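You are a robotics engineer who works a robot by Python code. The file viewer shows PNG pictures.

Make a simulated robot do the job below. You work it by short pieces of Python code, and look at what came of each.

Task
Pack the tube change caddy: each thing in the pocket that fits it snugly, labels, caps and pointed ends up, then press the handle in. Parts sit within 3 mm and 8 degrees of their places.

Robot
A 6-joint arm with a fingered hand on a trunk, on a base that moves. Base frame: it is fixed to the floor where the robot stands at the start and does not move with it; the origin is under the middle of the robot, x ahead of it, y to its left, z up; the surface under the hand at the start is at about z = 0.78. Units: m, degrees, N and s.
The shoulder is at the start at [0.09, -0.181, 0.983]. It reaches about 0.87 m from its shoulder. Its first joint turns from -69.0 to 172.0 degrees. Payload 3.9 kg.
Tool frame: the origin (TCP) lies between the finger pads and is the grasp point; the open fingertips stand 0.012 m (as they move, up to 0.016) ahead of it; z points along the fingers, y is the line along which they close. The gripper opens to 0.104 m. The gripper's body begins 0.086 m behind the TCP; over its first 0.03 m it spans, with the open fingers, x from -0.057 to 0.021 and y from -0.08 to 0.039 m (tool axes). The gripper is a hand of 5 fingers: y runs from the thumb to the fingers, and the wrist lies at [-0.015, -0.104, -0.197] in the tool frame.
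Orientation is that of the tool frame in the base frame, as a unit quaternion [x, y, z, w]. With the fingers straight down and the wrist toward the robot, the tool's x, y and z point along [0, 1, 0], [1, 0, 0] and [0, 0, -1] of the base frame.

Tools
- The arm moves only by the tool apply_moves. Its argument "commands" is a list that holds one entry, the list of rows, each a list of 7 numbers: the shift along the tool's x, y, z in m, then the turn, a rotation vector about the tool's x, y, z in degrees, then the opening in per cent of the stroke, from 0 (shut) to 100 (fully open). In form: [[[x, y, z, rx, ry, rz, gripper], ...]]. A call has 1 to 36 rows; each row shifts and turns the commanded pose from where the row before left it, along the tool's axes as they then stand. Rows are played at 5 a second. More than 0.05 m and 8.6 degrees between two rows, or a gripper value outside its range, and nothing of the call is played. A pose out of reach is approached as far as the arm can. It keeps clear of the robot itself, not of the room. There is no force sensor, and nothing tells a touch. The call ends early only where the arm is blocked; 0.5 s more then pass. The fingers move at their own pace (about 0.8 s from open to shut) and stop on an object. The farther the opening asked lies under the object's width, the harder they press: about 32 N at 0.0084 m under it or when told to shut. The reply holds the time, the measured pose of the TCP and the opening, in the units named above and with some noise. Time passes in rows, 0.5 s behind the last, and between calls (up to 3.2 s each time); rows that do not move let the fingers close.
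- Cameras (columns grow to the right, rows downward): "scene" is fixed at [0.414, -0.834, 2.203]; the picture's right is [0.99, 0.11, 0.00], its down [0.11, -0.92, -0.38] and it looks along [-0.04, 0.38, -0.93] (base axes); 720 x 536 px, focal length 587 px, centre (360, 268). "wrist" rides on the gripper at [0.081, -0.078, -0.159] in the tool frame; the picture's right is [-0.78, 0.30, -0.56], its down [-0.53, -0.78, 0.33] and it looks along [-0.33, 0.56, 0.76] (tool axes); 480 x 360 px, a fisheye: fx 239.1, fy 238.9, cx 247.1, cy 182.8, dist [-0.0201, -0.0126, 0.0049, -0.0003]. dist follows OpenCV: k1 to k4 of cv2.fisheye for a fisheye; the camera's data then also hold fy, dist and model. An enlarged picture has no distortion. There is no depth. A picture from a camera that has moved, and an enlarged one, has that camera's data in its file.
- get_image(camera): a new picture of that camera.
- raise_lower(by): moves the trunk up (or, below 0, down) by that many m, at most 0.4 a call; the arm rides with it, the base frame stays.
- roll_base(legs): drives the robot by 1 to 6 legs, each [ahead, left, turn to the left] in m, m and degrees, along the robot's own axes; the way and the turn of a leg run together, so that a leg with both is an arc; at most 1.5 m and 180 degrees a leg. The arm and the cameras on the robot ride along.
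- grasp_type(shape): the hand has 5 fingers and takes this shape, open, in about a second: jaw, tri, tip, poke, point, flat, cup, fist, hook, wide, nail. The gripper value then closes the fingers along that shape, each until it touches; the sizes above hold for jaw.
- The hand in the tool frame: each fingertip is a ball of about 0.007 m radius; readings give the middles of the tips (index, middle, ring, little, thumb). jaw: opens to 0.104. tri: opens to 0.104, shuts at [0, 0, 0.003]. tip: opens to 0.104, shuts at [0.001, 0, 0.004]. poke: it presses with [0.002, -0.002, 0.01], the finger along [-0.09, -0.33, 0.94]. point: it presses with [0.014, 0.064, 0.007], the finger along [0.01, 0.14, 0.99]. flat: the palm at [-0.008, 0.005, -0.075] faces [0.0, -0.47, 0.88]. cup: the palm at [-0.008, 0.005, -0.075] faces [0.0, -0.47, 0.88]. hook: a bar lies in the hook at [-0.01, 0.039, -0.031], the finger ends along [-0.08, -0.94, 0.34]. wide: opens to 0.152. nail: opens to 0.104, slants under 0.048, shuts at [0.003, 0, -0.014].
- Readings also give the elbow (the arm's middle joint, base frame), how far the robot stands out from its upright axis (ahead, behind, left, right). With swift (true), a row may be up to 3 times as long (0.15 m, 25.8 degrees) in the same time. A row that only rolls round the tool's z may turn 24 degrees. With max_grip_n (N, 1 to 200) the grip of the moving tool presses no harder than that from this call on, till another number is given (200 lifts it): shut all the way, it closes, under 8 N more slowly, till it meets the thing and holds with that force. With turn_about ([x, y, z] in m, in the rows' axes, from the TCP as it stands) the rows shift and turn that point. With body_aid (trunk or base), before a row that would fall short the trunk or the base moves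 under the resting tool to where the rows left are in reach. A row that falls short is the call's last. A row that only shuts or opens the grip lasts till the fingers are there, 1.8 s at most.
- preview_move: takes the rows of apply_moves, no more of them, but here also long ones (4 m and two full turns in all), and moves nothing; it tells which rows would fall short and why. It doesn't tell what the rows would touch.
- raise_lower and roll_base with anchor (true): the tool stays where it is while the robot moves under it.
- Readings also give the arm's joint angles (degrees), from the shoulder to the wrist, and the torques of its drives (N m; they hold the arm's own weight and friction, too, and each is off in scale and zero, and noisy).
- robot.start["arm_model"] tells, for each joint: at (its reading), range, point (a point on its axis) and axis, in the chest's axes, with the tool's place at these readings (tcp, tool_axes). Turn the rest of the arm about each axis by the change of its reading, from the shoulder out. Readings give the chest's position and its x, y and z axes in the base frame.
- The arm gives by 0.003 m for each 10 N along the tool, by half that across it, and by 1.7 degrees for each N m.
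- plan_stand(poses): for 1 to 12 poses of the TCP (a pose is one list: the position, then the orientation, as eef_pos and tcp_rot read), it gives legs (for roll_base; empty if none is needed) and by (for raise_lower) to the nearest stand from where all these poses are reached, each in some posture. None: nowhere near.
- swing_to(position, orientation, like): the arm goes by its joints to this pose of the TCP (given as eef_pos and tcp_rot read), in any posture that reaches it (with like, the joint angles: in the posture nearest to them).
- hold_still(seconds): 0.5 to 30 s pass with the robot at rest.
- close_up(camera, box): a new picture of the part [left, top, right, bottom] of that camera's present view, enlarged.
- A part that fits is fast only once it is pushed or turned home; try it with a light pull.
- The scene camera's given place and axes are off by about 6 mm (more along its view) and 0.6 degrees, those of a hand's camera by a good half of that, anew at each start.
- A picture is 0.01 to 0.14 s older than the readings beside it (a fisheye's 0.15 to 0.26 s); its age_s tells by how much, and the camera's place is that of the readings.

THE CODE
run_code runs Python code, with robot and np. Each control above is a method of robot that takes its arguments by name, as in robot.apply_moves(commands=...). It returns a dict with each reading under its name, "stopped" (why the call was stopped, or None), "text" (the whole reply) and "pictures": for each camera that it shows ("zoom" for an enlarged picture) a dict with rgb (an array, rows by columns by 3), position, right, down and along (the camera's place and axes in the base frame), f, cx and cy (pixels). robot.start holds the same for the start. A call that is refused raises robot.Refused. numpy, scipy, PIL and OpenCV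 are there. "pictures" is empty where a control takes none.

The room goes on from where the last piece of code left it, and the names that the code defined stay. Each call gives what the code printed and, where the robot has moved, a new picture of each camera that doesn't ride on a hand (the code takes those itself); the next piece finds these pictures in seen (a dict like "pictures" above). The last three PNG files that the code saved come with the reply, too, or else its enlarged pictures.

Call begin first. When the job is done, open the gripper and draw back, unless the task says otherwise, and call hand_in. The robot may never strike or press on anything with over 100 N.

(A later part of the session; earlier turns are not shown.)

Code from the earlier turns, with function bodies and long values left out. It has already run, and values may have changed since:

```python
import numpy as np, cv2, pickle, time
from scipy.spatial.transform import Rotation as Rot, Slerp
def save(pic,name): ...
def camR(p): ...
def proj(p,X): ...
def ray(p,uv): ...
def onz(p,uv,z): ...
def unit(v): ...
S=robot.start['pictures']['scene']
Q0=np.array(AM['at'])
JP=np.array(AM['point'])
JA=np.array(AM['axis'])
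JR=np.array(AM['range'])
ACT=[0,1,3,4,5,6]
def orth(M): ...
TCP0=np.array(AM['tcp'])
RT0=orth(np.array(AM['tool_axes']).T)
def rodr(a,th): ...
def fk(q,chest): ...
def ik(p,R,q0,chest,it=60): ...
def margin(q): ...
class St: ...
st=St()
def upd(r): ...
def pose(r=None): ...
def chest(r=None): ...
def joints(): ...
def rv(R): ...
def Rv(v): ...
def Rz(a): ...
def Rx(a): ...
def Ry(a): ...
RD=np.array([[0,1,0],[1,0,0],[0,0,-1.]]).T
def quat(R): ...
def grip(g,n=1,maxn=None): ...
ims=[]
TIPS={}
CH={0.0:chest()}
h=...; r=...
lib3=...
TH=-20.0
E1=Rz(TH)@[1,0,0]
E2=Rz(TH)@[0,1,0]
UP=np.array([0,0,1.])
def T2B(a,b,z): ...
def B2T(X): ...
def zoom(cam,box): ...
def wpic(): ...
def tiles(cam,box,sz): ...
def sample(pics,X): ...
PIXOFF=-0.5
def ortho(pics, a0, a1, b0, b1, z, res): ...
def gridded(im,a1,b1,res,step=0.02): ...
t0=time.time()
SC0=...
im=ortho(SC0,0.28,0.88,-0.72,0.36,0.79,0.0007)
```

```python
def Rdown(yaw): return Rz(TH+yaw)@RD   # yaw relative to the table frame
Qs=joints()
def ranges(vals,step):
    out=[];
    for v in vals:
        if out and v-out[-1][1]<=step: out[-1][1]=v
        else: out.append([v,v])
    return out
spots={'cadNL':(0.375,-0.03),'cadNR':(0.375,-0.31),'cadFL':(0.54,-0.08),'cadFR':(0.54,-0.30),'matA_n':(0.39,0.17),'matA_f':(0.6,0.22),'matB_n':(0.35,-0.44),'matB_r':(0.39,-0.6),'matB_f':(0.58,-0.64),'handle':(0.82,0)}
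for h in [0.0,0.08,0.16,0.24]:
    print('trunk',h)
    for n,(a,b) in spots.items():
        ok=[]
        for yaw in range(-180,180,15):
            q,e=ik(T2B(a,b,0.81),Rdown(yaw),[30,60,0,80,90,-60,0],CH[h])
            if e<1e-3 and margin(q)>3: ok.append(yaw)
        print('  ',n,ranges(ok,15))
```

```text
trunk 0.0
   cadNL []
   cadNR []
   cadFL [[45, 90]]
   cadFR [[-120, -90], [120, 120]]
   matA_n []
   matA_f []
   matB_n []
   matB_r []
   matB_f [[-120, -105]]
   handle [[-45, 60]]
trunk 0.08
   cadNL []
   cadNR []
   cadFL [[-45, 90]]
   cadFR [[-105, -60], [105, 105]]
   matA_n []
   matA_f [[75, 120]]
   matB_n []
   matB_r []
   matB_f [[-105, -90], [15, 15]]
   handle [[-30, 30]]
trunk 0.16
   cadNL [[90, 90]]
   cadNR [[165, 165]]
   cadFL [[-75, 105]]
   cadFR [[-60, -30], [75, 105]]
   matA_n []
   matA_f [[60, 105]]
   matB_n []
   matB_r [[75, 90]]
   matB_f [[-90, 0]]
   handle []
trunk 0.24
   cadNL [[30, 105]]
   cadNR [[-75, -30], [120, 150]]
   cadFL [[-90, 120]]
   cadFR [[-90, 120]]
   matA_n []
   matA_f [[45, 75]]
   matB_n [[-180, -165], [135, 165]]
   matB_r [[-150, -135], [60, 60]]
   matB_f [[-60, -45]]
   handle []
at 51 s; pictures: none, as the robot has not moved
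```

```python
lib4 = r'''
def bfk(Q):
    # chest frame, Q (N,7)
    N=len(Q); R=np.tile(np.eye(3),(N,1,1)); t=np.zeros((N,3)); pts=np.zeros((N,7,3)); axs=np.zeros((N,7,3))
    for i in range(7):
        pts[:,i]=R@JP[i]+t; axs[:,i]=R@JA[i]
        if i==2: continue
        a=JA[i]; K=np.array([[0,-a[2],a[1]],[a[2],0,-a[0]],[-a[1],a[0],0]]); th=np.radians(Q[:,i]-Q0[i])[:,None,None]
        Ri=np.eye(3)+np.sin(th)*K+(1-np.cos(th))*(K@K)
        t=t+np.einsum('nij,nj->ni',R,JP[i]-Ri@JP[i]); R=R@Ri
    return R@TCP0+t,R@RT0,pts,axs
def bik(P,R,Q,it=30):
    Q=Q.copy()
    for k in range(it+1):
        pp,RR,pts,axs=bfk(Q)
        e=np.concatenate([P-pp,0.3*Rot.from_matrix(R@RR.transpose(0,2,1)).as_rotvec()],1)
        if k==it: break
        J=np.concatenate([np.cross(axs[:,ACT],pp[:,None]-pts[:,ACT]),0.3*axs[:,ACT]],2).transpose(0,2,1)
        JJ=J@J.transpose(0,2,1)+1e-4*np.eye(6)
        dq=(J.transpose(0,2,1)@np.linalg.solve(JJ,e[...,None]))[...,0]
        m=np.abs(dq).max(1,keepdims=True); dq*=np.minimum(1,0.5/np.maximum(m,1e-9))
        Q[:,ACT]+=np.degrees(dq); Q=np.clip(Q,JR[:,0],JR[:,1])
    return Q,np.linalg.norm(e,axis=1),pts
def bmargin(Q): return np.minimum(Q[:,ACT]-JR[ACT,0],JR[ACT,1]-Q[:,ACT]).min(1)
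SEEDS=np.array([[q1,q2,0,90,q5,q6,q7] for q1,q2 in [(20,30),(50,90)] for q5,q6 in [(120,-70),(30,-70),(-60,70),(-60,-60),(60,70)] for q7 in (-100,0,100)],float)
HS=np.array(sorted(CH)); 
def chest_at(h,x=0,y=0,hd=0):
    ps=np.array([CH[k][0] for k in HS]); ang=np.array([np.arcsin(-CH[k][1][2,0]) for k in HS])
    p=np.array([np.interp(h,HS,ps[:,i]) for i in range(3)]); a=np.degrees(np.interp(h,HS,ang))
    p[1]=-0.004
    return Rz(hd)@p+[x,y,0],Rz(hd)@Ry(a)
def allik(poses,ch):
    cp,cR=ch; n=len(SEEDS)
    P=np.repeat([cR.T@(p-cp) for p,R in poses],n,0); R=np.repeat([cR.T@R for p,R in poses],n,0)
    Q,e,pts=bik(P,R,np.tile(SEEDS,(len(poses),1)),35)
    return Q.reshape(len(poses),n,7),e.reshape(len(poses),n),(pts@cR.T+cp).reshape(len(poses),n,7,3)
'''
open('lib4.py','w').write(lib4); exec(lib4)
t0=time.time()
yaws=list(range(-180,180,15))
for h,back in [(0.16,0.0),(0.32,0.0),(0.08,0.15),(0.2,0.12)]:
    print('trunk',h,'back',back)
    xy=-E1*back; ch=chest_at(h,xy[0],xy[1],0)
    for n,(a,b) in spots.items():
        Q,e,pts=allik([(T2B(a,b,0.82),Rdown(y)) for y in yaws],ch)
        m=bmargin(Q.reshape(-1,7)).reshape(e.shape); good=(e<1e-3)&(m>4)&(pts[:,:,3,2]>0.9)
        A=[y for y,g,q in zip(yaws,good,Q) if (g&(q[:,5]<0)).any()]; B=[y for y,g,q in zip(yaws,good,Q) if (g&(q[:,5]>0)).any()]
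        print('  ',n,'q6<0',ranges(A,15),'q6>0',ranges(B,15))
print(time.time()-t0)
```

```text
trunk 0.16 back 0.0
   cadNL q6<0 [[45, 60]] q6>0 [[60, 75]]
   cadNR q6<0 [[-180, -180], [-150, -120], [165, 165]] q6>0 [[-180, -90], [165, 165]]
   cadFL q6<0 [[15, 30], [105, 105]] q6>0 [[15, 15], [45, 105]]
   cadFR q6<0 [[-90, -30], [75, 105]] q6>0 [[-135, -135], [-90, -30], [60, 105]]
   matA_n q6<0 [] q6>0 []
   matA_f q6<0 [[75, 105]] q6>0 [[75, 105]]
   matB_n q6<0 [] q6>0 []
   matB_r q6<0 [[90, 90]] q6>0 [[-180, -165], [75, 75]]
   matB_f q6<0 [[-90, 0]] q6>0 [[-75, -45], [-15, -15]]
   handle q6<0 [] q6>0 []
trunk 0.32 back 0.0
   cadNL q6<0 [[30, 120]] q6>0 [[-90, -15], [45, 135]]
   cadNR q6<0 [[-90, 150]] q6>0 [[30, 150]]
   cadFL q6<0 [[-120, 135]] q6>0 [[-120, -45], [30, 120]]
   cadFR q6<0 [[-150, 105]] q6>0 [[-15, 90]]
   matA_n q6<0 [] q6>0 [[75, 150]]
   matA_f q6<0 [[45, 45]] q6>0 [[15, 15]]
   matB_n q6<0 [[-120, -45], [75, 165]] q6>0 [[-180, -60], [60, 165]]
   matB_r q6<0 [[-150, -45], [15, 30]] q6>0 [[-150, -30], [0, 30]]
   matB_f q6<0 [] q6>0 []
   handle q6<0 [] q6>0 []
trunk 0.08 back 0.15
   cadNL q6<0 [[30, 45]] q6>0 [[90, 90]]
   cadNR q6<0 [[-105, -75], [105, 120], [165, 165]] q6>0 [[-180, -120], [-75, -60], [105, 165]]
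   cadFL q6<0 [[90, 90]] q6>0 [[75, 105]]
   cadFR q6<0 [[-60, 90]] q6>0 [[-135, -135], [-60, -15], [15, 75]]
   matA_n q6<0 [] q6>0 []
   matA_f q6<0 [[15, 45]] q6>0 [[0, 0]]
   matB_n q6<0 [[120, 165]] q6>0 [[-180, -120], [120, 165]]
   matB_r q6<0 [[-150, -120], [45, 45]] q6>0 [[-135, -120]]
   matB_f q6<0 [] q6>0 []
   handle q6<0 [] q6>0 []
trunk 0.2 back 0.12
   cadNL q6<0 [[90, 105]] q6>0 [[45, 120]]
   cadNR q6<0 [[-60, -30], [75, 120]] q6>0 [[-105, -30], [75, 120]]
   cadFL q6<0 [[-90, 105]] q6>0 [[-105, -45], [30, 90]]
   cadFR q6<0 [[-105, 75]] q6>0 [[-120, -120], [-30, -15], [15, 60]]
   matA_n q6<0 [[90, 120]] q6>0 [[75, 150]]
   matA_f q6<0 [] q6>0 []
   matB_n q6<0 [[-105, -90], [90, 120]] q6>0 [[-135, -90], [90, 120]]
   matB_r q6<0 [[-135, -90], [30, 30]] q6>0 [[-120, -90], [15, 30]]
   matB_f q6<0 [] q6>0 []
   handle q6<0 [] q6>0 []
7.395565509796143
at 51 s; pictures: none, as the robot has not moved
```

```python
print('other bench top edge',B2T(onz(S,[[150,0],[392,97],[445,0]],0.78)))
print('legs',B2T(onz(S,[[190,115],[172,108]],0.0)))
print('wall foot',B2T(onz(S,[[440,115],[580,167]],0.0)))
print('wall/table back',B2T(onz(S,[[598,191],[467,535]],0.78)))
lib5 = r'''
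def basepose():
    x,y,hd=st.last['robot x, y, heading']; t=B2T([x,y,0]); return t[0],t[1],hd-TH
def trunk(): return -st.last['trunk travel left (down, up)'][0]-0.111
def stand_chest(a,b,hd,h):
    xy=T2B(a,b,0); return chest_at(h,xy[0],xy[1],hd+TH)
def interp(p0,R0,p1,R1,ds=0.03,da=6.0,pivot=None):
    w=rv(R0.T@R1); n=max(1,int(np.ceil(max(np.linalg.norm(p1-p0)/ds,np.linalg.norm(w)/da)-1e-9)))
    out=[]
    for i in range(1,n+1):
        s=i/n; R=R0@Rv(w*s)
        if pivot is None: p=p0+(p1-p0)*s
        else: p=(p0+R0@pivot)*(1-s)+(p1+R1@pivot)*s-R@pivot
        out.append((p,R))
    return out
def pathof(p0,R0,wps,ds=0.03,da=6.0,pivot=None):
    out=[]
    for p,R in wps:
        out+=interp(p0,R0,np.asarray(p,float),R,ds,da,pivot); p0,R0=np.asarray(p,float),R
    return out
def track(path,q,ch):
    Qs=[];worst=0
    for p,R in path:
        q2,e=ik(p,R,q,ch,25); worst=max(worst,e); Qs.append(q2); q=q2
    return np.array(Qs),worst
def rowsof(p0,R0,path,g):
    rows=[]
    for p,R in path:
        rows.append([float(v) for v in np.r_[R0.T@(p-p0),rv(R0.T@R),g]]); p0,R0=p,R
    return rows
def play(rows,**kw):
    for i in range(0,len(rows),36):
        r=upd(robot.apply_moves(commands=[rows[i:i+36]],**kw))
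        if r['stopped']: print('STOPPED:',r['stopped']); print(r['text']); raise RuntimeError('stopped')
    return r
def perr(p,R):
    p1,R1=pose(); return p-p1, rv(R@R1.T)
def go(wps,ds=0.03,da=6.0,fix=0,g=None,check=True,pivot=None,quiet=False):
    if isinstance(wps,tuple): wps=[wps]
    p0,R0=pose(); path=pathof(p0,R0,wps,ds,da,pivot)
    if check:
        Qs,w=track(path,joints(),chest()); jump=np.abs(np.diff(np.vstack([joints(),Qs]),axis=0)).max()
        if w>2e-3 or jump>35:
            print('path not feasible',w,jump); print(Qs.round(0)); raise RuntimeError('infeasible')
    if g is not None: st.grip=float(g)
    play(rowsof(p0,R0,path,st.grip))
    p,R=np.asarray(wps[-1][0],float),wps[-1][1]
    for k in range(fix):
        e,w=perr(p,R)
        if np.linalg.norm(e)<0.0004 and np.linalg.norm(w)<0.3: break
        p0,R0=pose(); play(rowsof(p0,R0,interp(p0,R0,p,R),st.grip))
    e,w=perr(p,R)
    if not quiet: print('at',B2T(pose()[0]),'err mm',(B2T(e)*1000).round(1),'deg',w.round(1),'q',st.last['joint angles'],'w',st.last['gripper_width'])
def drive(a,b,hd,h=None):
    if h is not None and h>trunk()+0.005: upd(robot.raise_lower(by=h-trunk()))
    a0,b0,h0=basepose(); legs=[]
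    d=Rz(-h0)@[a-a0,b-b0,0]
    if np.linalg.norm(d)>0.004: legs.append([float(d[0]),float(d[1]),0])
    if abs(hd-h0)>0.7: legs.append([0,0,float(hd-h0)])
    if legs:
        r=upd(robot.roll_base(legs=legs))
        if r['stopped']: print('BASE STOPPED',r['stopped'],r['text']); raise RuntimeError('base')
    if h is not None and h<trunk()-0.005: upd(robot.raise_lower(by=h-trunk()))
    print('base',np.round(basepose(),3),'trunk',round(trunk(),3),'tcp',B2T(pose()[0]))
'''
open('lib5.py','w').write(lib5); exec(lib5)
print(basepose(),trunk())
for stn in [(-0.05,0.03,0,0.28),(-0.12,0.03,0,0.24),(-0.15,0.05,0,0.16),(-0.2,0.05,0,0.08)]:
    print(stn); ch=stand_chest(*stn)
    for n in ['cadNL','cadNR','cadFL','cadFR']:
        a,b=spots[n]
        Q,e,pts=allik([(T2B(a,b,0.86),Rdown(y)) for y in yaws],ch)
        m=bmargin(Q.reshape(-1,7)).reshape(e.shape); good=(e<1e-3)&(m>4)&(pts[:,:,3,2]>0.9)
        A=[y for y,g,q in zip(yaws,good,Q) if (g&(q[:,5]<0)).any()]; B=[y for y,g,q in zip(yaws,good,Q) if (g&(q[:,5]>0)).any()]
        i=yaws.index(0); k=np.where(good[i]&(Q[i,:,5]<0))[0]
        print('  ',n,'q6<0',ranges(A,15),'q6>0',ranges(B,15), Q[i,k[0]].round(0) if len(k) else '')
```

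```text
other bench top edge [[-0.6106  0.412   0.78  ]
 [ 0.2521  0.4144  0.78  ]
 [ 0.2402  0.8378  0.78  ]]
legs [[-0.757   0.492   0.    ]
 [-0.8516  0.4879  0.    ]]
wall foot [[0.2588 1.0004 0.    ]
 [0.9157 1.0218 0.    ]]
wall/table back [[ 0.8996  0.381   0.78  ]
 [ 0.9098 -0.5845  0.78  ]]
(np.float64(0.0011791067211138764), np.float64(-0.00031576469122446716), 19.8) 0.32
(-0.05, 0.03, 0, 0.28)
   cadNL q6<0 [[60, 75]] q6>0 [[45, 105]] 
   cadNR q6<0 [[-105, 90]] q6>0 [[-15, -15], [15, 105]] [ -5.  28.   0. 113.  22. -69.  12.]
   cadFL q6<0 [[-15, 90]] q6>0 [[-90, -30], [30, 75]] [ 27. -16.   0.  76. -17. -66.   4.]
   cadFR q6<0 [[-105, 60]] q6>0 [[-105, -75], [0, 60]] [ 29.  13.   0.  75.  15. -67.  -4.]
(-0.12, 0.03, 0, 0.24)
   cadNL q6<0 [[45, 90]] q6>0 [[45, 105]] 
   cadNR q6<0 [[-105, 90]] q6>0 [[-15, -15], [15, 105]] [ 12.  24.   0. 106.  22. -77.   6.]
   cadFL q6<0 [[-60, 60]] q6>0 [[-60, -30], [30, 60]] [ 42. -14.   0.  60. -15. -65.   7.]
   cadFR q6<0 [[-75, 30]] q6>0 [[-75, -60], [0, 30]] [ 45.  11.   0.  58.  13. -65.  -7.]
(-0.15, 0.05, 0, 0.16)
   cadNL q6<0 [] q6>0 [[75, 90]] 
   cadNR q6<0 [[-30, 75]] q6>0 [[-30, 75]] [ 23.  31.   0. 109.  29. -88.  10.]
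   cadFL q6<0 [[-60, 60]] q6>0 [[-75, -30], [30, 60]] [ 52. -12.   0.  65. -12. -76.   5.]
   cadFR q6<0 [[-75, 30]] q6>0 [[-75, -75], [0, 30]] [ 56.  14.   0.  60.  14. -74.  -7.]
(-0.2, 0.05, 0, 0.08)
   cadNL q6<0 [] q6>0 [] 
   cadNR q6<0 [[-30, 15], [60, 60]] q6>0 [[-15, -15], [15, 90]] [-26. 133.   0. 111.  52. -15.  83.]
   cadFL q6<0 [[-60, 60]] q6>0 [[-60, -30], [30, 45]] [ 70. -11.   0.  60. -10. -82.   6.]
   cadFR q6<0 [[-60, 30]] q6>0 [[-75, -60], [0, 15]] [ 74.  13.   0.  52.  12. -79.  -8.]
at 51 s; pictures: none, as the robot has not moved
```

```python
drive(-0.10,0.05,0)
print(st.last['text'])
p=T2B(0.42,-0.2,1.15); R=Rdown(0)
q,e=ik(p,R,[40,10,0,90,10,-80,0],chest()); print(q,e)
r=upd(robot.swing_to(position=p.tolist(),orientation=quat(R),like=q.tolist())); print(r['text']); print(perr(p,R))
```

```text
base [-0.101  0.051  1.   ] trunk 0.32 tcp [ 0.1953 -0.3588  1.4387]
time_s: 53.3
eef_pos: [0.0608, -0.404, 1.4387]
tcp_rot: [0.816, 0.578, 0.0, 0.002]
gripper_width: 0.0202
shape: tip
fingertips: [[0.0005, 0.0163, 0.0039], [-0.0081, -0.0042, -0.048], [-0.0249, -0.0064, -0.0559], [-0.0366, -0.008, -0.0612], [-0.0008, -0.0193, 0.0033]]
joint angles: [40.6, 123.3, 0.0, 117.2, 121.5, -78.8, 22.8]
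joint torques: [2.46, 8.61, -0.07, -4.11, -0.99, 0.55, 0.02]
elbow: [-0.3089, -0.3218, 1.4883]
trunk travel left (down, up): [-0.431, 0.026]
robot x, y, heading: [-0.0771, 0.0828, -19.0]
stands out: [0.337, 0.313, 0.288, 0.542]
chest position: [-0.1081, 0.0879, 1.329]
chest axes: [[0.9429, -0.3329, -0.0016], [0.3329, 0.9429, 0.0035], [0.0004, -0.0039, 1.0]]
[  39.5025    5.8433    0.      111.7913    6.0852 -114.161     2.6368] 2.718841110886547e-07
time_s: 62.0
eef_pos: [0.3257, -0.3322, 1.1503]
tcp_rot: [0.819, 0.574, -0.001, -0.002]
gripper_width: 0.0208
shape: tip
fingertips: [[0.0005, 0.0163, 0.0039], [-0.0081, -0.0042, -0.048], [-0.0249, -0.0064, -0.0559], [-0.0366, -0.008, -0.0612], [-0.0008, -0.0193, 0.0033]]
joint angles: [39.6, 31.1, 0.0, 104.8, -148.1, 105.3, -171.9]
joint torques: [14.96, 5.51, -0.04, 3.27, 0.53, -0.8, 0.01]
elbow: [0.0093, -0.3249, 1.1316]
trunk travel left (down, up): [-0.431, 0.026]
robot x, y, heading: [-0.0771, 0.0827, -19.0]
stands out: [0.562, 0.313, 0.288, 0.424]
chest position: [-0.1064, 0.0894, 1.3308]
chest axes: [[0.9432, -0.3322, -0.0031], [0.3322, 0.9432, 0.003], [0.002, -0.0038, 1.0]]
(array([ 0.0006,  0.0006, -0.0003]), array([-0.122 , -0.2253, -0.0497]))
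at 62 s; pictures: scene
```

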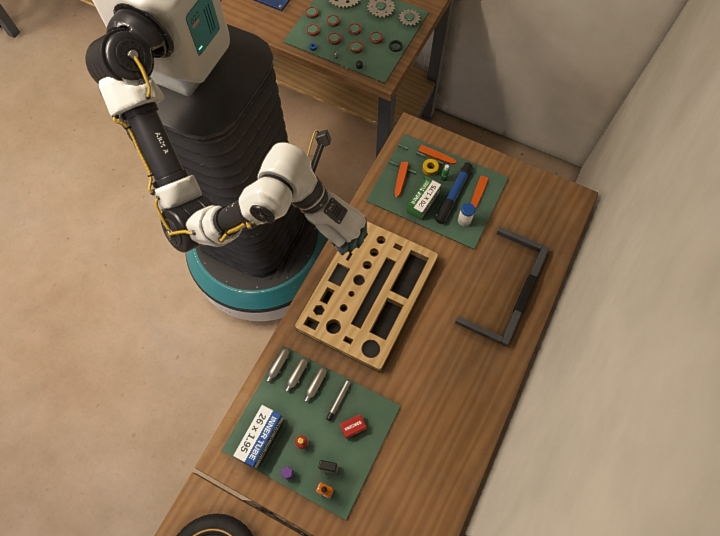

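```python
p=T2B(0.52,-0.2,1.10); R=Rdown(0)
q,e=ik(p,R,[40,10,0,90,10,-80,0],chest()); print(q,e)
r=upd(robot.swing_to(position=p.tolist(),orientation=quat(R),like=q.tolist())); print(r['text']); print(perr(p,R))
save(wpic(),'w.png')
```

```text
[ 45.6801   4.1967   0.      85.2156   3.8722 -93.7983   0.0788] 6.927664017176182e-07
time_s: 69.4
eef_pos: [0.4202, -0.365, 1.1005]
tcp_rot: [0.819, 0.573, 0.001, 0.001]
gripper_width: 0.0208
shape: tip
fingertips: [[0.0005, 0.0163, 0.0039], [-0.0081, -0.0042, -0.048], [-0.0249, -0.0064, -0.0559], [-0.0366, -0.008, -0.0612], [-0.0008, -0.0193, 0.0033]]
joint angles: [45.5, 3.8, 0.0, 86.5, 3.3, -94.7, 0.2]
joint torques: [19.38, 1.33, -0.07, 5.79, -0.52, 0.78, 0.01]
elbow: [0.107, -0.1986, 1.1192]
trunk travel left (down, up): [-0.431, 0.026]
robot x, y, heading: [-0.0771, 0.0827, -19.0]
stands out: [0.663, 0.313, 0.288, 0.32]
chest position: [-0.1054, 0.0897, 1.3292]
chest axes: [[0.9432, -0.3322, -0.004], [0.3322, 0.9432, 0.0021], [0.0031, -0.0033, 1.0]]
(array([ 0.    , -0.0008, -0.0005]), array([0.0282, 0.1597, 0.0441]))
at 69 s; pictures: scene, w.png
```

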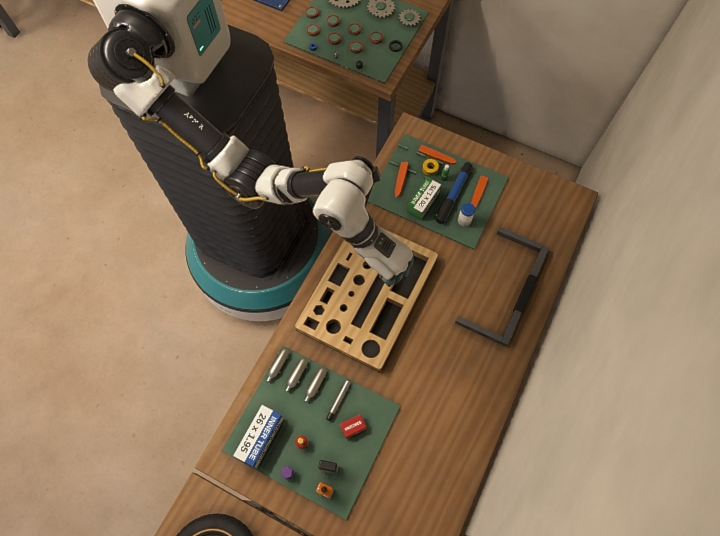

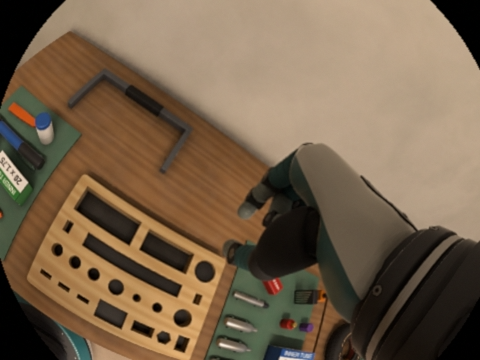

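```python
lib6 = r'''
CT=np.array([0.081,-0.078,-0.159]); CR=orth(np.array([[-0.78,0.30,-0.56],[-0.53,-0.78,0.33],[-0.33,0.56,0.76]]).T)
WN=dict(position=CT,right=CR[:,0],down=CR[:,1],along=CR[:,2],f=239.1,fy=238.9,cx=247.1,cy=182.8,dist=np.array([-0.0201,-0.0126,0.0049,-0.0003]),model='fisheye')
def viewpose(X,R,uv,d):
    return np.asarray(X)-R@(CT+ray(WN,uv)[0]*d),R
def shoot(Xs,sz=(120,90),pad=6):
    w=wpic(); uv=proj(w,Xs); box=[uv[:,0].min()-pad,uv[:,1].min()-pad,uv[:,0].max()+pad,uv[:,1].max()+pad]
    ts=tiles('wrist',box,sz)
    return dict(full=w,tiles=ts,read={k:v for k,v in st.last.items() if k not in('pictures','text')})
def rectpts(a0,a1,b0,b1,z,n=6):
    return np.array([T2B(a,b,z) for a in np.linspace(a0,a1,n) for b in np.linspace(b0,b1,n)])
'''
open('lib6.py','w').write(lib6); exec(lib6)
CADP=rectpts(0.345,0.585,-0.345,0.0,0.818)
Xc=T2B(0.46,-0.17,0.818)
cands=[]
for yaw,rx,ry in [(0,0,0),(0,-20,20),(35,-20,20),(-35,-20,20),(0,-35,0),(0,0,35),(-60,-10,15),(60,-10,10),(0,-10,-20),(0,20,10)]:
    R=Rdown(yaw)@Rx(rx)@Ry(ry)
    p,R=viewpose(Xc,R,(140,185),0.33)
    q,e=ik(p,R,joints(),chest())
    print(yaw,rx,ry,B2T(p),B2T(p+R@CT),q.round(0),round(e,4)); cands.append((p,R))
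```

```text
0 0 0 [ 0.4177 -0.262   0.9661] [ 0.3397 -0.181   1.1251] [ 17.  18.   0. 103.  17. -82.   5.] 0.0
0 -20 20 [ 0.3834 -0.3071  0.9047] [ 0.2495 -0.2853  1.0445] [ -6.  41.   0.  99.  60. -32.  -0.] 0.0
35 -20 20 [ 0.4759 -0.3262  0.9047] [ 0.3537 -0.3852  1.0445] [ 60.  31.   0.   8.  78. -78. -81.] 0.0229
-35 -20 20 [ 0.3186 -0.2383  0.9047] [ 0.2214 -0.1438  1.0445] [-18.   8.   0. 114. -20. -41.  54.] 0.0
0 -35 0 [ 0.3404 -0.262   0.915 ] [ 0.1853 -0.181   1.0005] [-20.  21.   0. 109.  -4. -18.  25.] 0.0
0 0 35 [ 0.4177 -0.3303  0.8866] [ 0.3397 -0.3551  1.0633] [ 20.  37.   0.  69.  75. -62. -10.] 0.0001
-60 -10 15 [ 0.3187 -0.1796  0.9281] [ 0.2972 -0.0682  1.0864] [ -6. -20.   0. 111. -50. -65.  60.] 0.0
60 -10 10 [ 0.5286 -0.2838  0.9386] [ 0.4302 -0.3499  1.0931] [ 65.  22.   0.  19.  56. -87. -83.] 0.0537
0 -10 -20 [ 0.3887 -0.2058  0.9787] [ 0.2908 -0.0753  1.085 ] [  8.  -8.   0. 112. -23. -71.  -9.] 0.0
0 20 10 [ 0.4647 -0.2863  0.9545] [ 0.4497 -0.2341  1.1415] [ 42.  18.   0.  66.  24. -92.  -1.] 0.0
at 69 s; pictures: none, as the robot has not moved
```

```python
VIEWS=[]
for yaw,rx,ry,d in [(0,0,0,0.33),(0,20,10,0.31),(0,-10,-20,0.30),(-55,-10,15,0.33),(-35,-20,20,0.36),(0,-20,20,0.36),(0,0,30,0.37),(35,-10,5,0.33)]:
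    R=Rdown(yaw)@Rx(rx)@Ry(ry)
    p,R=viewpose(Xc,R,(140,185),d)
    try: go((p,R),ds=0.04,da=8)
    except RuntimeError as ex: print('skip',ex); continue
    upd(robot.hold_still(seconds=0.5))
    v=shoot(CADP); VIEWS.append(v); print(len(v['tiles']), v['tiles'][0]['f'], v['tiles'][0]['rgb'].shape, perr(p,R))
ims=[ortho(v['tiles'],0.33,0.60,-0.36,0.02,0.818,0.0006) for v in VIEWS]
while len(ims)%2: ims.append(ims[0]*0)
save(np.vstack([np.hstack(ims[i:i+2]) for i in range(0,len(ims),2)]),'a.png')
```

```text
at [ 0.4162 -0.2654  0.9641] err mm [1.5 3.4 2. ] deg [-0.2  0.   0. ] q [16.5, 18.1, 0.0, 103.8, 16.7, -82.5, 4.7] w 0.0208
12 239.5 (480, 480, 3) (array([0.0024, 0.0028, 0.0019]), array([0.    , 0.    , 0.0441]))
at [ 0.4676 -0.2808  0.935 ] err mm [-2.4 -1.6 -0.1] deg [-0.2 -0.1 -0.1] q [40.9, 16.9, 0.0, 64.4, 23.2, -89.8, -0.8] w 0.0208
12 243.1 (480, 480, 3) (array([-0.0012,  0.0006,  0.0011]), array([-0.259 , -0.0314, -0.0569]))
at [ 0.404  -0.2108  0.9572] err mm [ 0.1 -3.5 -2.8] deg [ 0.5 -0.2 -0. ] q [8.6, -6.4, 0.0, 106.9, -23.2, -67.0, -7.3] w 0.0208
12 252.9 (480, 480, 3) (array([ 0.0007, -0.0024, -0.0012]), array([ 0.3146, -0.17  , -0.1133]))
at [ 0.3972 -0.2113  0.9553] err mm [-77.2  19.4 -27.2] deg [ 22.3 -24.4 -43.8] q [7.4, -6.9, 0.0, 107.7, -24.9, -66.7, -2.4] w 0.0208
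12 249.7 (480, 480, 3) (array([-0.0661,  0.0448, -0.0269]), array([ 22.3273, -24.41  , -43.7625]))
at [ 0.3974 -0.2112  0.955 ] err mm [-100.5  -24.7  -29.7] deg [ 22.8 -29.9 -19.9] q [7.4, -7.0, 0.0, 107.6, -24.9, -66.7, -2.5] w 0.0208
12 249.7 (480, 480, 3) (array([-0.103 ,  0.0111, -0.0297]), array([ 22.7978, -29.9056, -19.8895]))
at [ 0.365  -0.3207  0.9239] err mm [-0.7  3.2  1.4] deg [-0.   0.3 -0.1] q [-13.2, 48.8, 0.0, 105.0, 59.5, -27.2, 7.4] w 0.0208
9 400.3 (480, 480, 3) (array([0.0007, 0.0031, 0.0005]), array([-0.0263,  0.2613, -0.06  ]))
at [ 0.4023 -0.3405  0.9315] err mm [ 0.8 -2.9  0.3] deg [-0.3 -0.1  0.2] q [12.6, 43.8, 0.0, 84.8, 72.2, -62.0, 2.2] w 0.0208
9 486.1 (480, 480, 3) (array([-0.0007, -0.0028,  0.0005]), array([-0.1245,  0.0188,  0.1453]))
at [ 0.4672 -0.2935  0.9487] err mm [-1.2  0.1 -0.7] deg [ 0.1 -0.3  0.4] q [28.2, 30.7, 0.0, 78.0, 61.1, -73.7, -38.7] w 0.0208
12 465.6 (480, 480, 3) (array([-0.0011,  0.0006, -0.0006]), array([ 0.0964, -0.3444,  0.4053]))
at 85 s; pictures: scene, a.png
```

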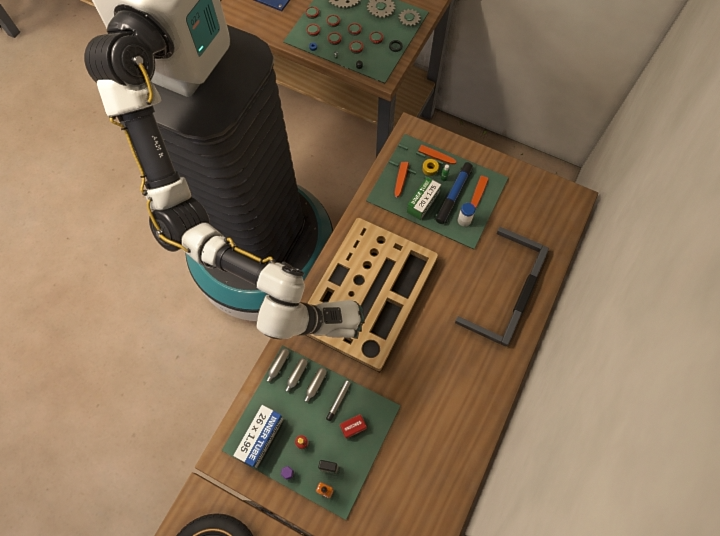

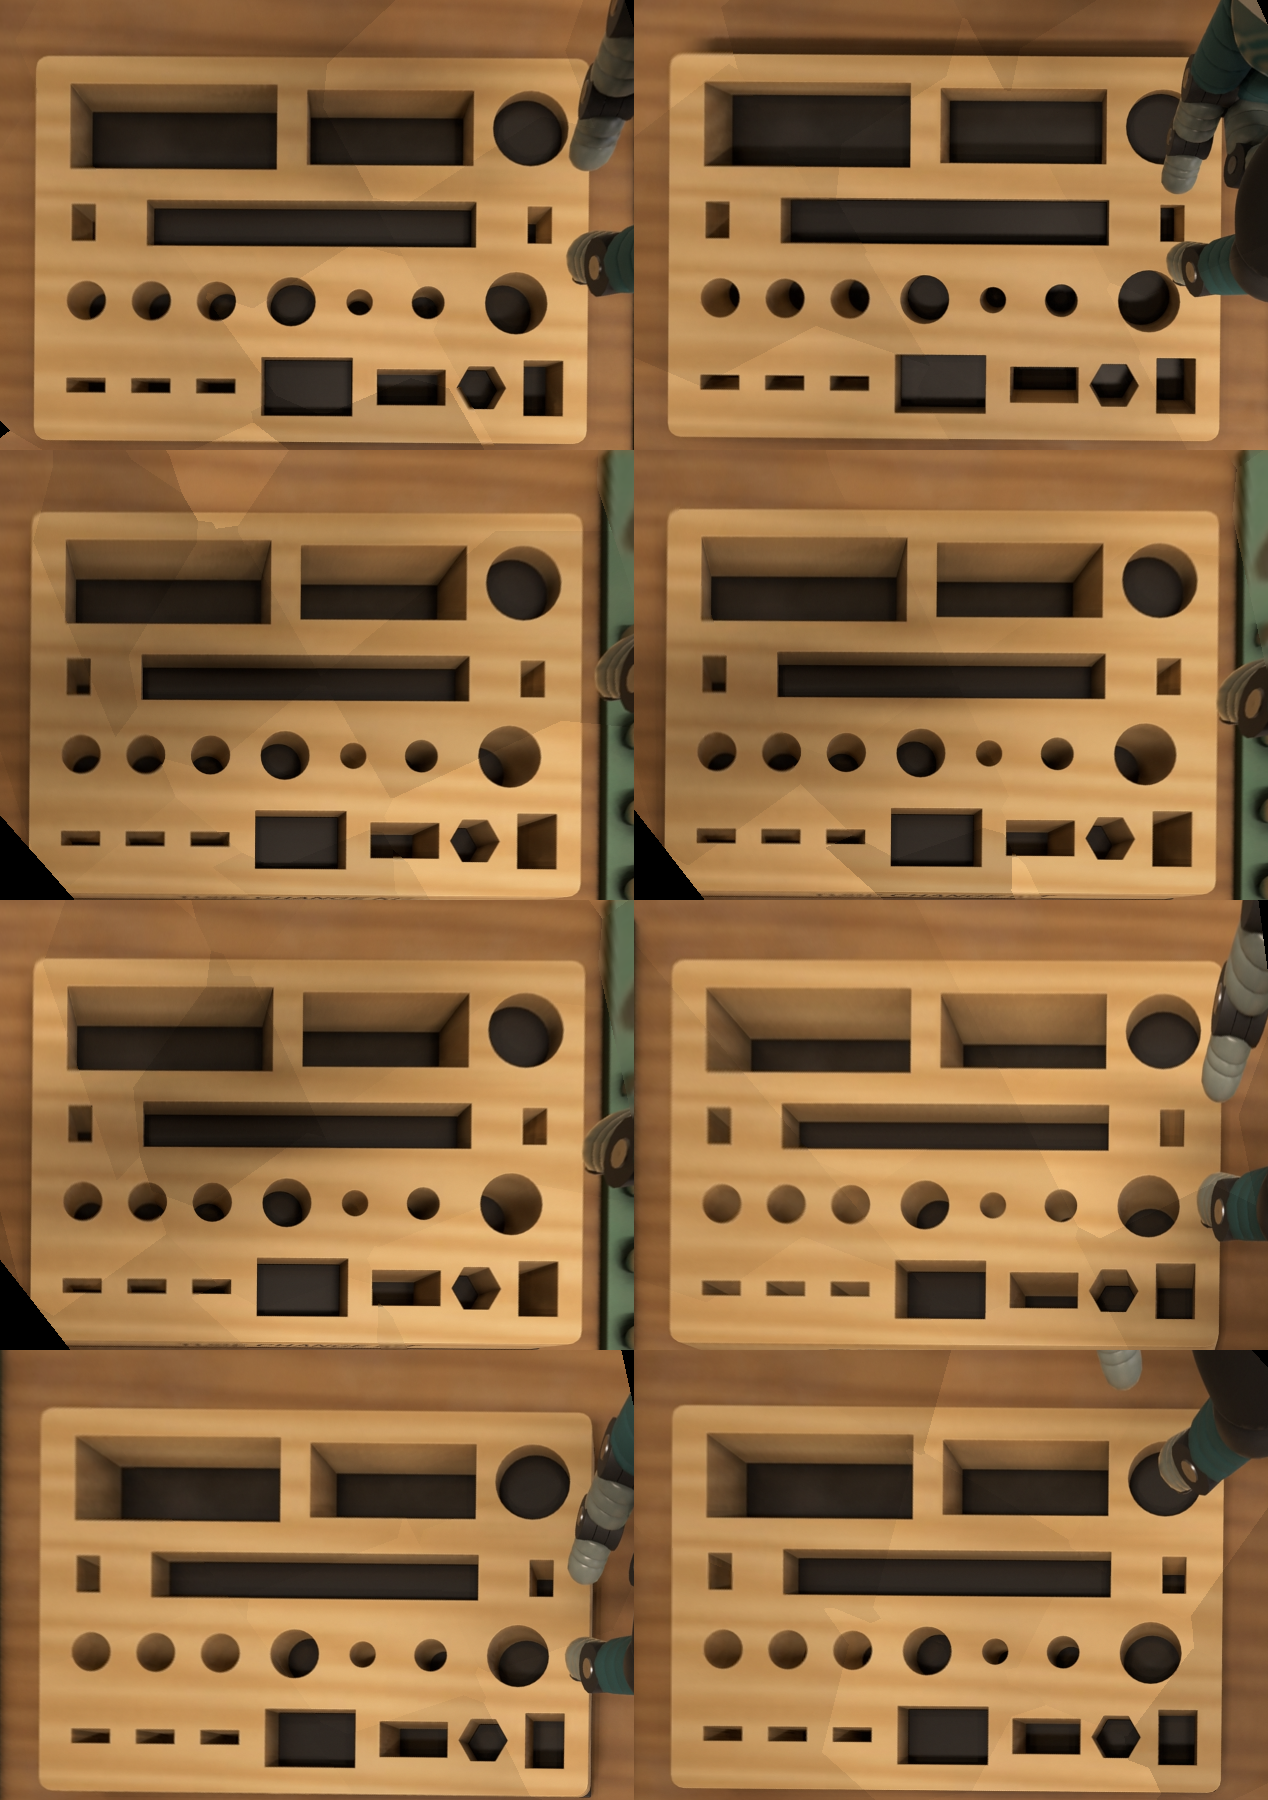

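```python
R=Rdown(-55)@Rx(-10)@Ry(15); p,R=viewpose(Xc,R,(140,185),0.33)
p0,R0=pose(); rows=rowsof(p0,R0,interp(p0,R0,p,R,0.04,8),st.grip)
r=robot.preview_move(commands=[rows]); print(r)
print(st.last['text'])
pA,RA=pose()
def step(d):
    p0,R0=pose(); r=play([[*map(float,R0.T@d),0,0,0,st.grip]]); a=B2T(pose()[0]-pA)*1000; t=r['time_s']
    upd(robot.hold_still(seconds=0.5)); b=B2T(pose()[0]-pA)*1000
    print('step',B2T(d)*1000,'->',a.round(1),b.round(1),rv(pose()[1]@RA.T).round(2),t,round(trunk(),4))
for d in [(0,0,0),(0,0,0),(1,0,0),(1,0,0),(1,0,0),(-1,0,0),(-1,0,0),(-1,0,0),(0,1,0),(0,1,0),(0,1,0),(0,-1,0),(0,-1,0),(0,-1,0),(0,0,1),(0,0,1),(0,0,-1),(0,0,-1),(0,0,20),(0,0,-20)]:
    step(T2B(*d)/1000)
```

```text
{'stopped': None, 'text': "would fall short: row 10, 11, 12 (row 10: the arm would meet the robot's body; short by 0.014 m and 7.0 degrees; another posture of the arm reaches the last pose; with body_aid the robot looks for a place from which the rows are in reach)\nfingertips at the last pose, as now bent (base frame): [[0.24, -0.307, 0.927], [0.212, -0.284, 0.971], [0.193, -0.286, 0.973], [0.18, -0.288, 0.975], [0.23, -0.272, 0.922]]", 'would fall short': "row 10, 11, 12 (row 10: the arm would meet the robot's body; short by 0.014 m and 7.0 degrees; another posture of the arm reaches the last pose; with body_aid the robot looks for a place from which the rows are in reach)", 'fingertips at the last pose, as now bent (base frame)': [[0.24, -0.307, 0.927], [0.212, -0.284, 0.971], [0.193, -0.286, 0.973], [0.18, -0.288, 0.975], [0.23, -0.272, 0.922]], 'pictures': {}}
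time_s: 84.5
eef_pos: [0.3386, -0.4357, 0.9486]
tcp_rot: [0.606, 0.79, 0.093, 0.017]
gripper_width: 0.0208
shape: tip
fingertips: [[0.0005, 0.0163, 0.0039], [-0.0081, -0.0042, -0.048], [-0.0249, -0.0064, -0.0559], [-0.0366, -0.008, -0.0612], [-0.0008, -0.0193, 0.0033]]
joint angles: [28.2, 30.7, 0.0, 78.0, 61.1, -73.7, -38.7]
joint torques: [15.47, 8.3, -0.03, 5.68, -0.02, 0.56, 0.04]
elbow: [-0.0329, -0.3048, 1.0925]
trunk travel left (down, up): [-0.431, 0.026]
robot x, y, heading: [-0.0771, 0.0827, -19.0]
stands out: [0.611, 0.313, 0.288, 0.507]
chest position: [-0.1043, 0.0877, 1.3296]
chest axes: [[0.9432, -0.3322, -0.0035], [0.3322, 0.9432, 0.0033], [0.0022, -0.0043, 1.0]]
step [0. 0. 0.] -> [-0.1 -0.1  0.1] [ 0.  -0.1  0.1] [0. 0. 0.] 84.8 0.32
step [0. 0. 0.] -> [ 0.  -0.1  0.1] [0.  0.  0.1] [0. 0. 0.] 85.6 0.32
step [ 1. -0.  0.] -> [ 0.9 -1.6  0.1] [ 0.9 -1.5  0.1] [0. 0. 0.] 86.8 0.32
step [ 1. -0.  0.] -> [ 1.5 -1.8  0.2] [ 1.5 -1.7  0.1] [0. 0. 0.] 87.8 0.32
step [ 1. -0.  0.] -> [ 3.9 -1.1 -0.4] [ 3.2 -2.3  0.8] [0. 0. 0.] 88.9 0.32
step [-1.  0.  0.] -> [ 1.5 -2.4  0.5] [ 1.6 -2.5  0.6] [0. 0. 0.] 90.0 0.32
step [-1.  0.  0.] -> [ 2.1 -1.1 -0.3] [ 2.1 -1.1 -0.2] [0. 0. 0.] 90.9 0.32
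step [-1.  0.  0.] -> [ 0.3  0.5 -0.6] [ 0.4  0.7 -0.8] [0. 0. 0.] 91.8 0.32
step [-0.  1.  0.] -> [0.2 0.9 1.5] [0.3 1.1 1.6] [0. 0. 0.] 92.8 0.32
step [-0.  1.  0.] -> [0.2 1.1 1.5] [ 0.4  1.8 -0.3] [0. 0. 0.] 93.7 0.32
step [-0.  1.  0.] -> [-0.7  2.  -1. ] [-0.7  2.  -0.9] [0. 0. 0.] 94.6 0.32
step [ 0. -1.  0.] -> [-0.7  2.  -0.9] [-0.7  1.9 -0.9] [0. 0. 0.] 95.4 0.32
step [ 0. -1.  0.] -> [-0.6  1.8 -0.4] [-0.8  1.7 -0.6] [0. 0. 0.] 96.3 0.32
step [ 0. -1.  0.] -> [-0.  -1.7 -1.6] [ 0.2 -1.2 -1.5] [0. 0. 0.] 97.4 0.32
step [0. 0. 1.] -> [-1.8 -2.4 -0.3] [-1.8 -2.5 -0.3] [0. 0. 0.] 98.6 0.32
step [0. 0. 1.] -> [-0.9  0.2  1.5] [-0.8  0.2  1.6] [0. 0. 0.] 99.6 0.32
step [ 0.  0. -1.] -> [ 0.6 -1.3  1.2] [ 0.5 -1.4  1.1] [0. 0. 0.] 100.5 0.32
step [ 0.  0. -1.] -> [-0.7 -0.1  0.3] [-0.8  0.   0.2] [0. 0. 0.] 101.4 0.32
step [ 0.  0. 20.] -> [ 0.4  1.6 20.3] [ 0.5  1.3 20. ] [ 0.13 -0.02  0.51] 102.5 0.32
step [  0.   0. -20.] -> [-1.   0.2 -1.1] [-1.1  0.3 -1. ] [ 0.13 -0.02  0.51] 103.7 0.32
at 104 s; pictures: scene
```

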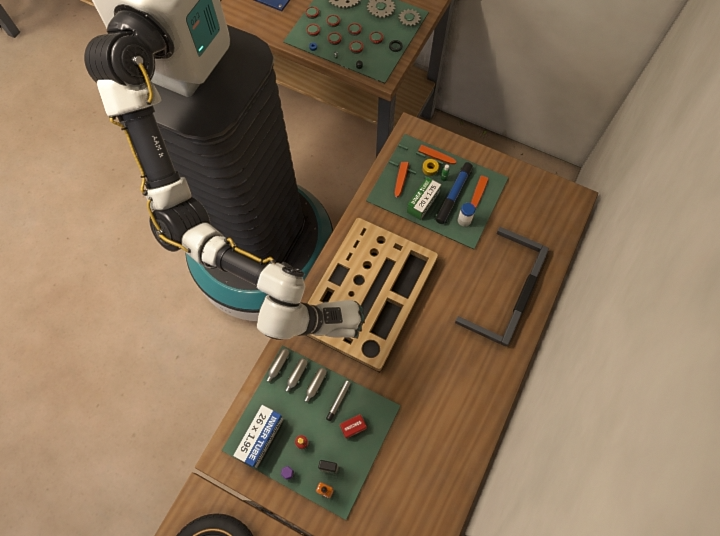

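```python
lib7 = r'''
from scipy.optimize import least_squares
from scipy.ndimage import gaussian_filter1d, map_coordinates
CAL={'wrist':np.zeros(6),'scene':np.zeros(6)}
def cal(p,d=None):
    d=CAL[p['cam']] if d is None else d
    R=camR(p); R=orth(R); q=dict(p); q['position']=p['position']+R@d[:3]; R=R@Rv(d[3:])
    q['right'],q['down'],q['along']=R[:,0],R[:,1],R[:,2]; return q
def cals(ps): return [cal(p) for p in ps]
def gray(p):
    if 'g' not in p: p['g']=cv2.GaussianBlur(p['rgb'].astype(np.float32),(0,0),0.8)
    return p['g']
def besttile(pics,X):
    M=[]
    for p in pics:
        uv=proj(p,X); H,W=p['rgb'].shape[:2]
        m=np.minimum(np.minimum(uv[:,0],W-1-uv[:,0]),np.minimum(uv[:,1],H-1-uv[:,1])); m[(X-p['position'])@p['along']<=0]=-1; M.append(m)
    M=np.array(M); return M.argmax(0),M.max(0)
def profiles(pics,raws,X,Nn,ts):
    k,m=besttile(pics,X); out=np.full((len(X),len(ts),3),np.nan,np.float32)
    for i,p in enumerate(pics):
        s=np.where((k==i)&(m>4))[0]
        if not len(s): continue
        P=X[s,None]+Nn[s,None]*ts[None,:,None]
        uv=(proj(p,P.reshape(-1,3))+PIXOFF).astype(np.float32).reshape(len(s),len(ts),2)
        out[s]=cv2.remap(gray(raws[i]),uv[...,0],uv[...,1],cv2.INTER_LINEAR,borderMode=cv2.BORDER_REPLICATE)
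    return out,k
def outline(kind,g,step=0.003):
    # g=(u,v,su,sv) local; returns points and outward normals (2d)
    u,v=g[0],g[1]; P=[];N=[]
    if kind=='c':
        n=max(12,int(np.pi*g[2]/step))
        for t in np.arange(n)*2*np.pi/n: N.append([np.cos(t),np.sin(t)]); P.append([u+g[2]/2*np.cos(t),v+g[2]/2*np.sin(t)])
    elif kind in 'rR':
        mg=0.0018 if kind=='r' else 0.012
        for ax in (0,1):
            L=g[3-ax]/2-mg
            for s in (-1,1):
                for t in np.linspace(-L,L,max(2,int(2*L/step)+1)):
                    n=[0,0]; n[ax]=s; p=[0,0]; p[ax]=s*g[2+ax]/2; p[1-ax]=t; P.append([u+p[0],v+p[1]]); N.append(n)
    elif kind=='h':
        for k in range(6):
            n=np.array([np.cos(k*np.pi/3),np.sin(k*np.pi/3)]); tt=np.array([-n[1],n[0]])
            for t in np.linspace(-1,1,5)*g[2]*0.2: P.append(np.array([u,v])+n*g[2]/2+tt*t); N.append(n)
    return np.array(P),np.array(N,float)
def sdist(kind,g,P,N):
    d=P-np.asarray(g[:2])
    if kind=='c': return np.linalg.norm(d,axis=1)-g[2]/2
    if kind=='h': return (d*N).sum(1)-g[2]/2
    return (d*N).sum(1)-np.abs(N)@np.asarray(g[2:4])/2
'''
open('lib7.py','w').write(lib7); exec(lib7)
def px2T(x,y): return np.array([0.60-y*0.0006,0.02-x*0.0006])
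C0=px2T(311.5,249.5); PHI=-0.42
def loc(x,y): return (Rz(-PHI)[:2,:2]@(px2T(x,y)-C0))
def rc(x0,x1,y0,y1): return ['r',np.r_[loc((x0+x1)/2,(y0+y1)/2),(y1-y0)*0.0006,(x1-x0)*0.0006]]
def cc(x,y,r): return ['c',np.r_[loc(x,y),2*r*0.0006]]
PK={'big':rc(70,277,86,168),'small':rc(308,473,90,165),'tape':cc(530,129,37.5),'sockL':rc(72,96,204,240),'sockR':rc(528,552,207,243),'pump':rc(147,476,202,246),
 'co1':cc(86,300,19),'co2':cc(151,301,19),'co3':cc(216,301,19),'infl':cc(291,301,24),'gauge':cc(359,302,13),'glue':cc(428,302,16),'jar':cc(516,303,31),
 'lev1':rc(66,105,378,392),'lev2':rc(131,170,379,393),'lev3':rc(196,235,379,393),'patch':rc(262,352,358,415),'multi':rc(377,445,370,404),'hex':['h',np.r_[loc(481,387),0.0255]],'orange':rc(524,563,361,416)}
CADDY=np.r_[C0,PHI,0.818]
def cad2B(P,cad=None,z=None):
    cad=CADDY if cad is None else cad; P=np.atleast_2d(P)
    ab=P[:,:2]@Rz(cad[2])[:2,:2].T+cad[:2]
    return ab[:,:1]*E1+ab[:,1:]*E2+UP*(cad[3] if z is None else z)
def cadN(N,cad=None):
    cad=CADDY if cad is None else cad; return np.c_[N,np.zeros(len(N))]@Rz(cad[2]+TH).T
def B2cad(X,cad=None):
    cad=CADDY if cad is None else cad; return (B2T(X)[...,:2]-cad[:2])@Rz(cad[2])[:2,:2]
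def model(names=None):
    P=[];N=[];I=[]
    for n in (names or PK):
        p,nn=outline(*PK[n]); P.append(p);N.append(nn);I+= [n]*len(p)
    return np.vstack(P),np.vstack(N),np.array(I)
def rimobs(raws,rng=0.0012,coarse=0,names=None):
    pics=cals(raws); P,N,I=model(names); X=cad2B(P); Nn=cadN(N); sh=np.zeros(3)
    if coarse:
        best=-1e9
        for da in np.arange(-coarse,coarse+1e-6,0.001):
            for db in np.arange(-coarse,coarse+1e-6,0.001):
                s=T2B(da,db,0); pr,k=profiles(pics,raws,X[::2]+s,Nn[::2],np.array([-0.0008,0.0008]))
                g=pr[:,:,0]; sc=np.nanmean(np.clip(g[:,1]-g[:,0],-20,30)+0.3*np.minimum(g[:,1],190))
                if sc>best: best,sh=sc,s
    ts=np.arange(-rng-0.0006,rng+0.0006,0.0001); pr,k=profiles(pics,raws,X+sh,Nn,ts)
    g=gaussian_filter1d(pr.mean(2),2,axis=1,order=1,mode='nearest'); g[:,:6]=0; g[:,-6:]=0; g=np.nan_to_num(g)
    j=g.argmax(1); ar=np.arange(len(j)); a,b,c=g[ar,j-1],g[ar,j],g[ar,np.minimum(j+1,len(ts)-1)]
    t=ts[j]+0.0001*np.clip(0.5*(a-c)/np.minimum(a-2*b+c,-1e-6),-1,1)
    out=pr[:,-1]; wood=(out[:,0]>120)&(out[:,0]>1.5*out[:,2])&(out[:,0]>1.15*out[:,1])
    ok=(b>0.8)&(j>6)&(j<len(ts)-7)&wood
    Xe=X+sh+Nn*t[:,None]; obs=[]
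    C=np.array([p['position'] for p in pics])[k]; Rc=np.array([camR(p) for p in pics])[k]
    dc=np.einsum('nji,nj->ni',Rc,Xe-C)
    return dict(cam=raws[0]['cam'],dc=dc[ok],C=np.array([p['position'] for p in raws])[k][ok],R=np.array([orth(camR(p)) for p in raws])[k][ok],N=N[ok],I=I[ok],sh=B2T(sh))
def obsres(o,d,cad,pk,extra=None):
    C=o['C']+o['R']@d[:3]; D=np.einsum('nij,nj->ni',o['R'],o['dc']@Rv(d[3:]).T)
    if extra is not None: C=C+extra
    X=C+D*((cad[3]-C[:,2])/D[:,2])[:,None]; P=B2cad(X,cad); r=np.zeros(len(P))
    for n in pk:
        s=o['I']==n
        if s.any(): r[s]=sdist(pk[n][0],pk[n][1],P[s],o['N'][s])
    return r
SCC=SC0[4:8]
t0=time.time()
OBS=[rimobs(v['tiles'],0.0015,0.006) for v in VIEWS]
print([(len(o['I']),(o['sh']*1000).round(0)) for o in OBS],time.time()-t0)
def fit(OBS,shape=True,useS=True):
    names=list(PK); sizes=[len(PK[n][1]) for n in names]
    x0=np.r_[CAL['wrist'],CAL['scene'],CADDY,np.concatenate([PK[n][1] for n in names])]
    def unpack(x):
        pk={};i=16
        for n,s in zip(names,sizes): pk[n]=[PK[n][0],x[i:i+s]]; i+=s
        return {'wrist':x[:6],'scene':x[6:12]},x[12:16],pk
    def f(x):
        c,cad,pk=unpack(x)
        r=[obsres(o,c[o['cam']],cad,pk)/0.0003 for o in OBS]
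        return np.concatenate(r+[x[:3]/0.003,x[3:6]/0.4,x[6:9]/0.006,x[9:12]/0.6,(x[16:]-x0[16:])/(0.001 if shape else 1e-6),[(pk['sockL'][1][0]-pk['sockR'][1][0])/1e-5,(pk['sockL'][1][1]+pk['sockR'][1][1])/1e-5,(pk['sockL'][1][0]-x0[16+4+4+3])/1e-5]])
    sc=np.r_[[1e-3]*3,[0.1]*3,[1e-3]*3,[0.1]*3,1e-3,1e-3,0.1,1e-3,[1e-3]*sum(sizes)]
    s=least_squares(f,x0,loss='soft_l1',x_scale=sc,max_nfev=30)
    return unpack(s.x)
c,cad,pk=fit(OBS); print(c,cad)
for o in OBS: r=obsres(o,c['wrist'],cad,pk); print(np.median(np.abs(r))*1000,np.std(r)*1000)
```

```text
[(802, array([0., 0., 0.])), (756, array([1., 1., 0.])), (820, array([-2.,  4.,  0.])), (824, array([-1.,  3.,  0.])), (819, array([-1.,  3.,  0.])), (770, array([-2.,  1.,  0.])), (801, array([-1., -2.,  0.])), (738, array([ 0., -1.,  0.]))] 9.433265209197998
{'wrist': array([ 0.0046,  0.0002, -0.0038,  0.1709, -0.4717,  0.0229]), 'scene': array([-0.,  0., -0., -0., -0.,  0.])} [ 0.4526 -0.1645 -0.3218  0.8143]
0.27711336447086654 0.5669278029068491
0.09737827153874501 0.18283914832034912
1.3979915653913564 1.3722168675447084
0.08441534491271732 0.1284410595330571
0.1951084988148985 0.2142978288209773
0.6111503604292094 0.947310315189809
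0.5808065424873845 0.7172813117662401
0.1142130176902431 0.1610470752306693
at 104 s; pictures: none, as the robot has not moved
```

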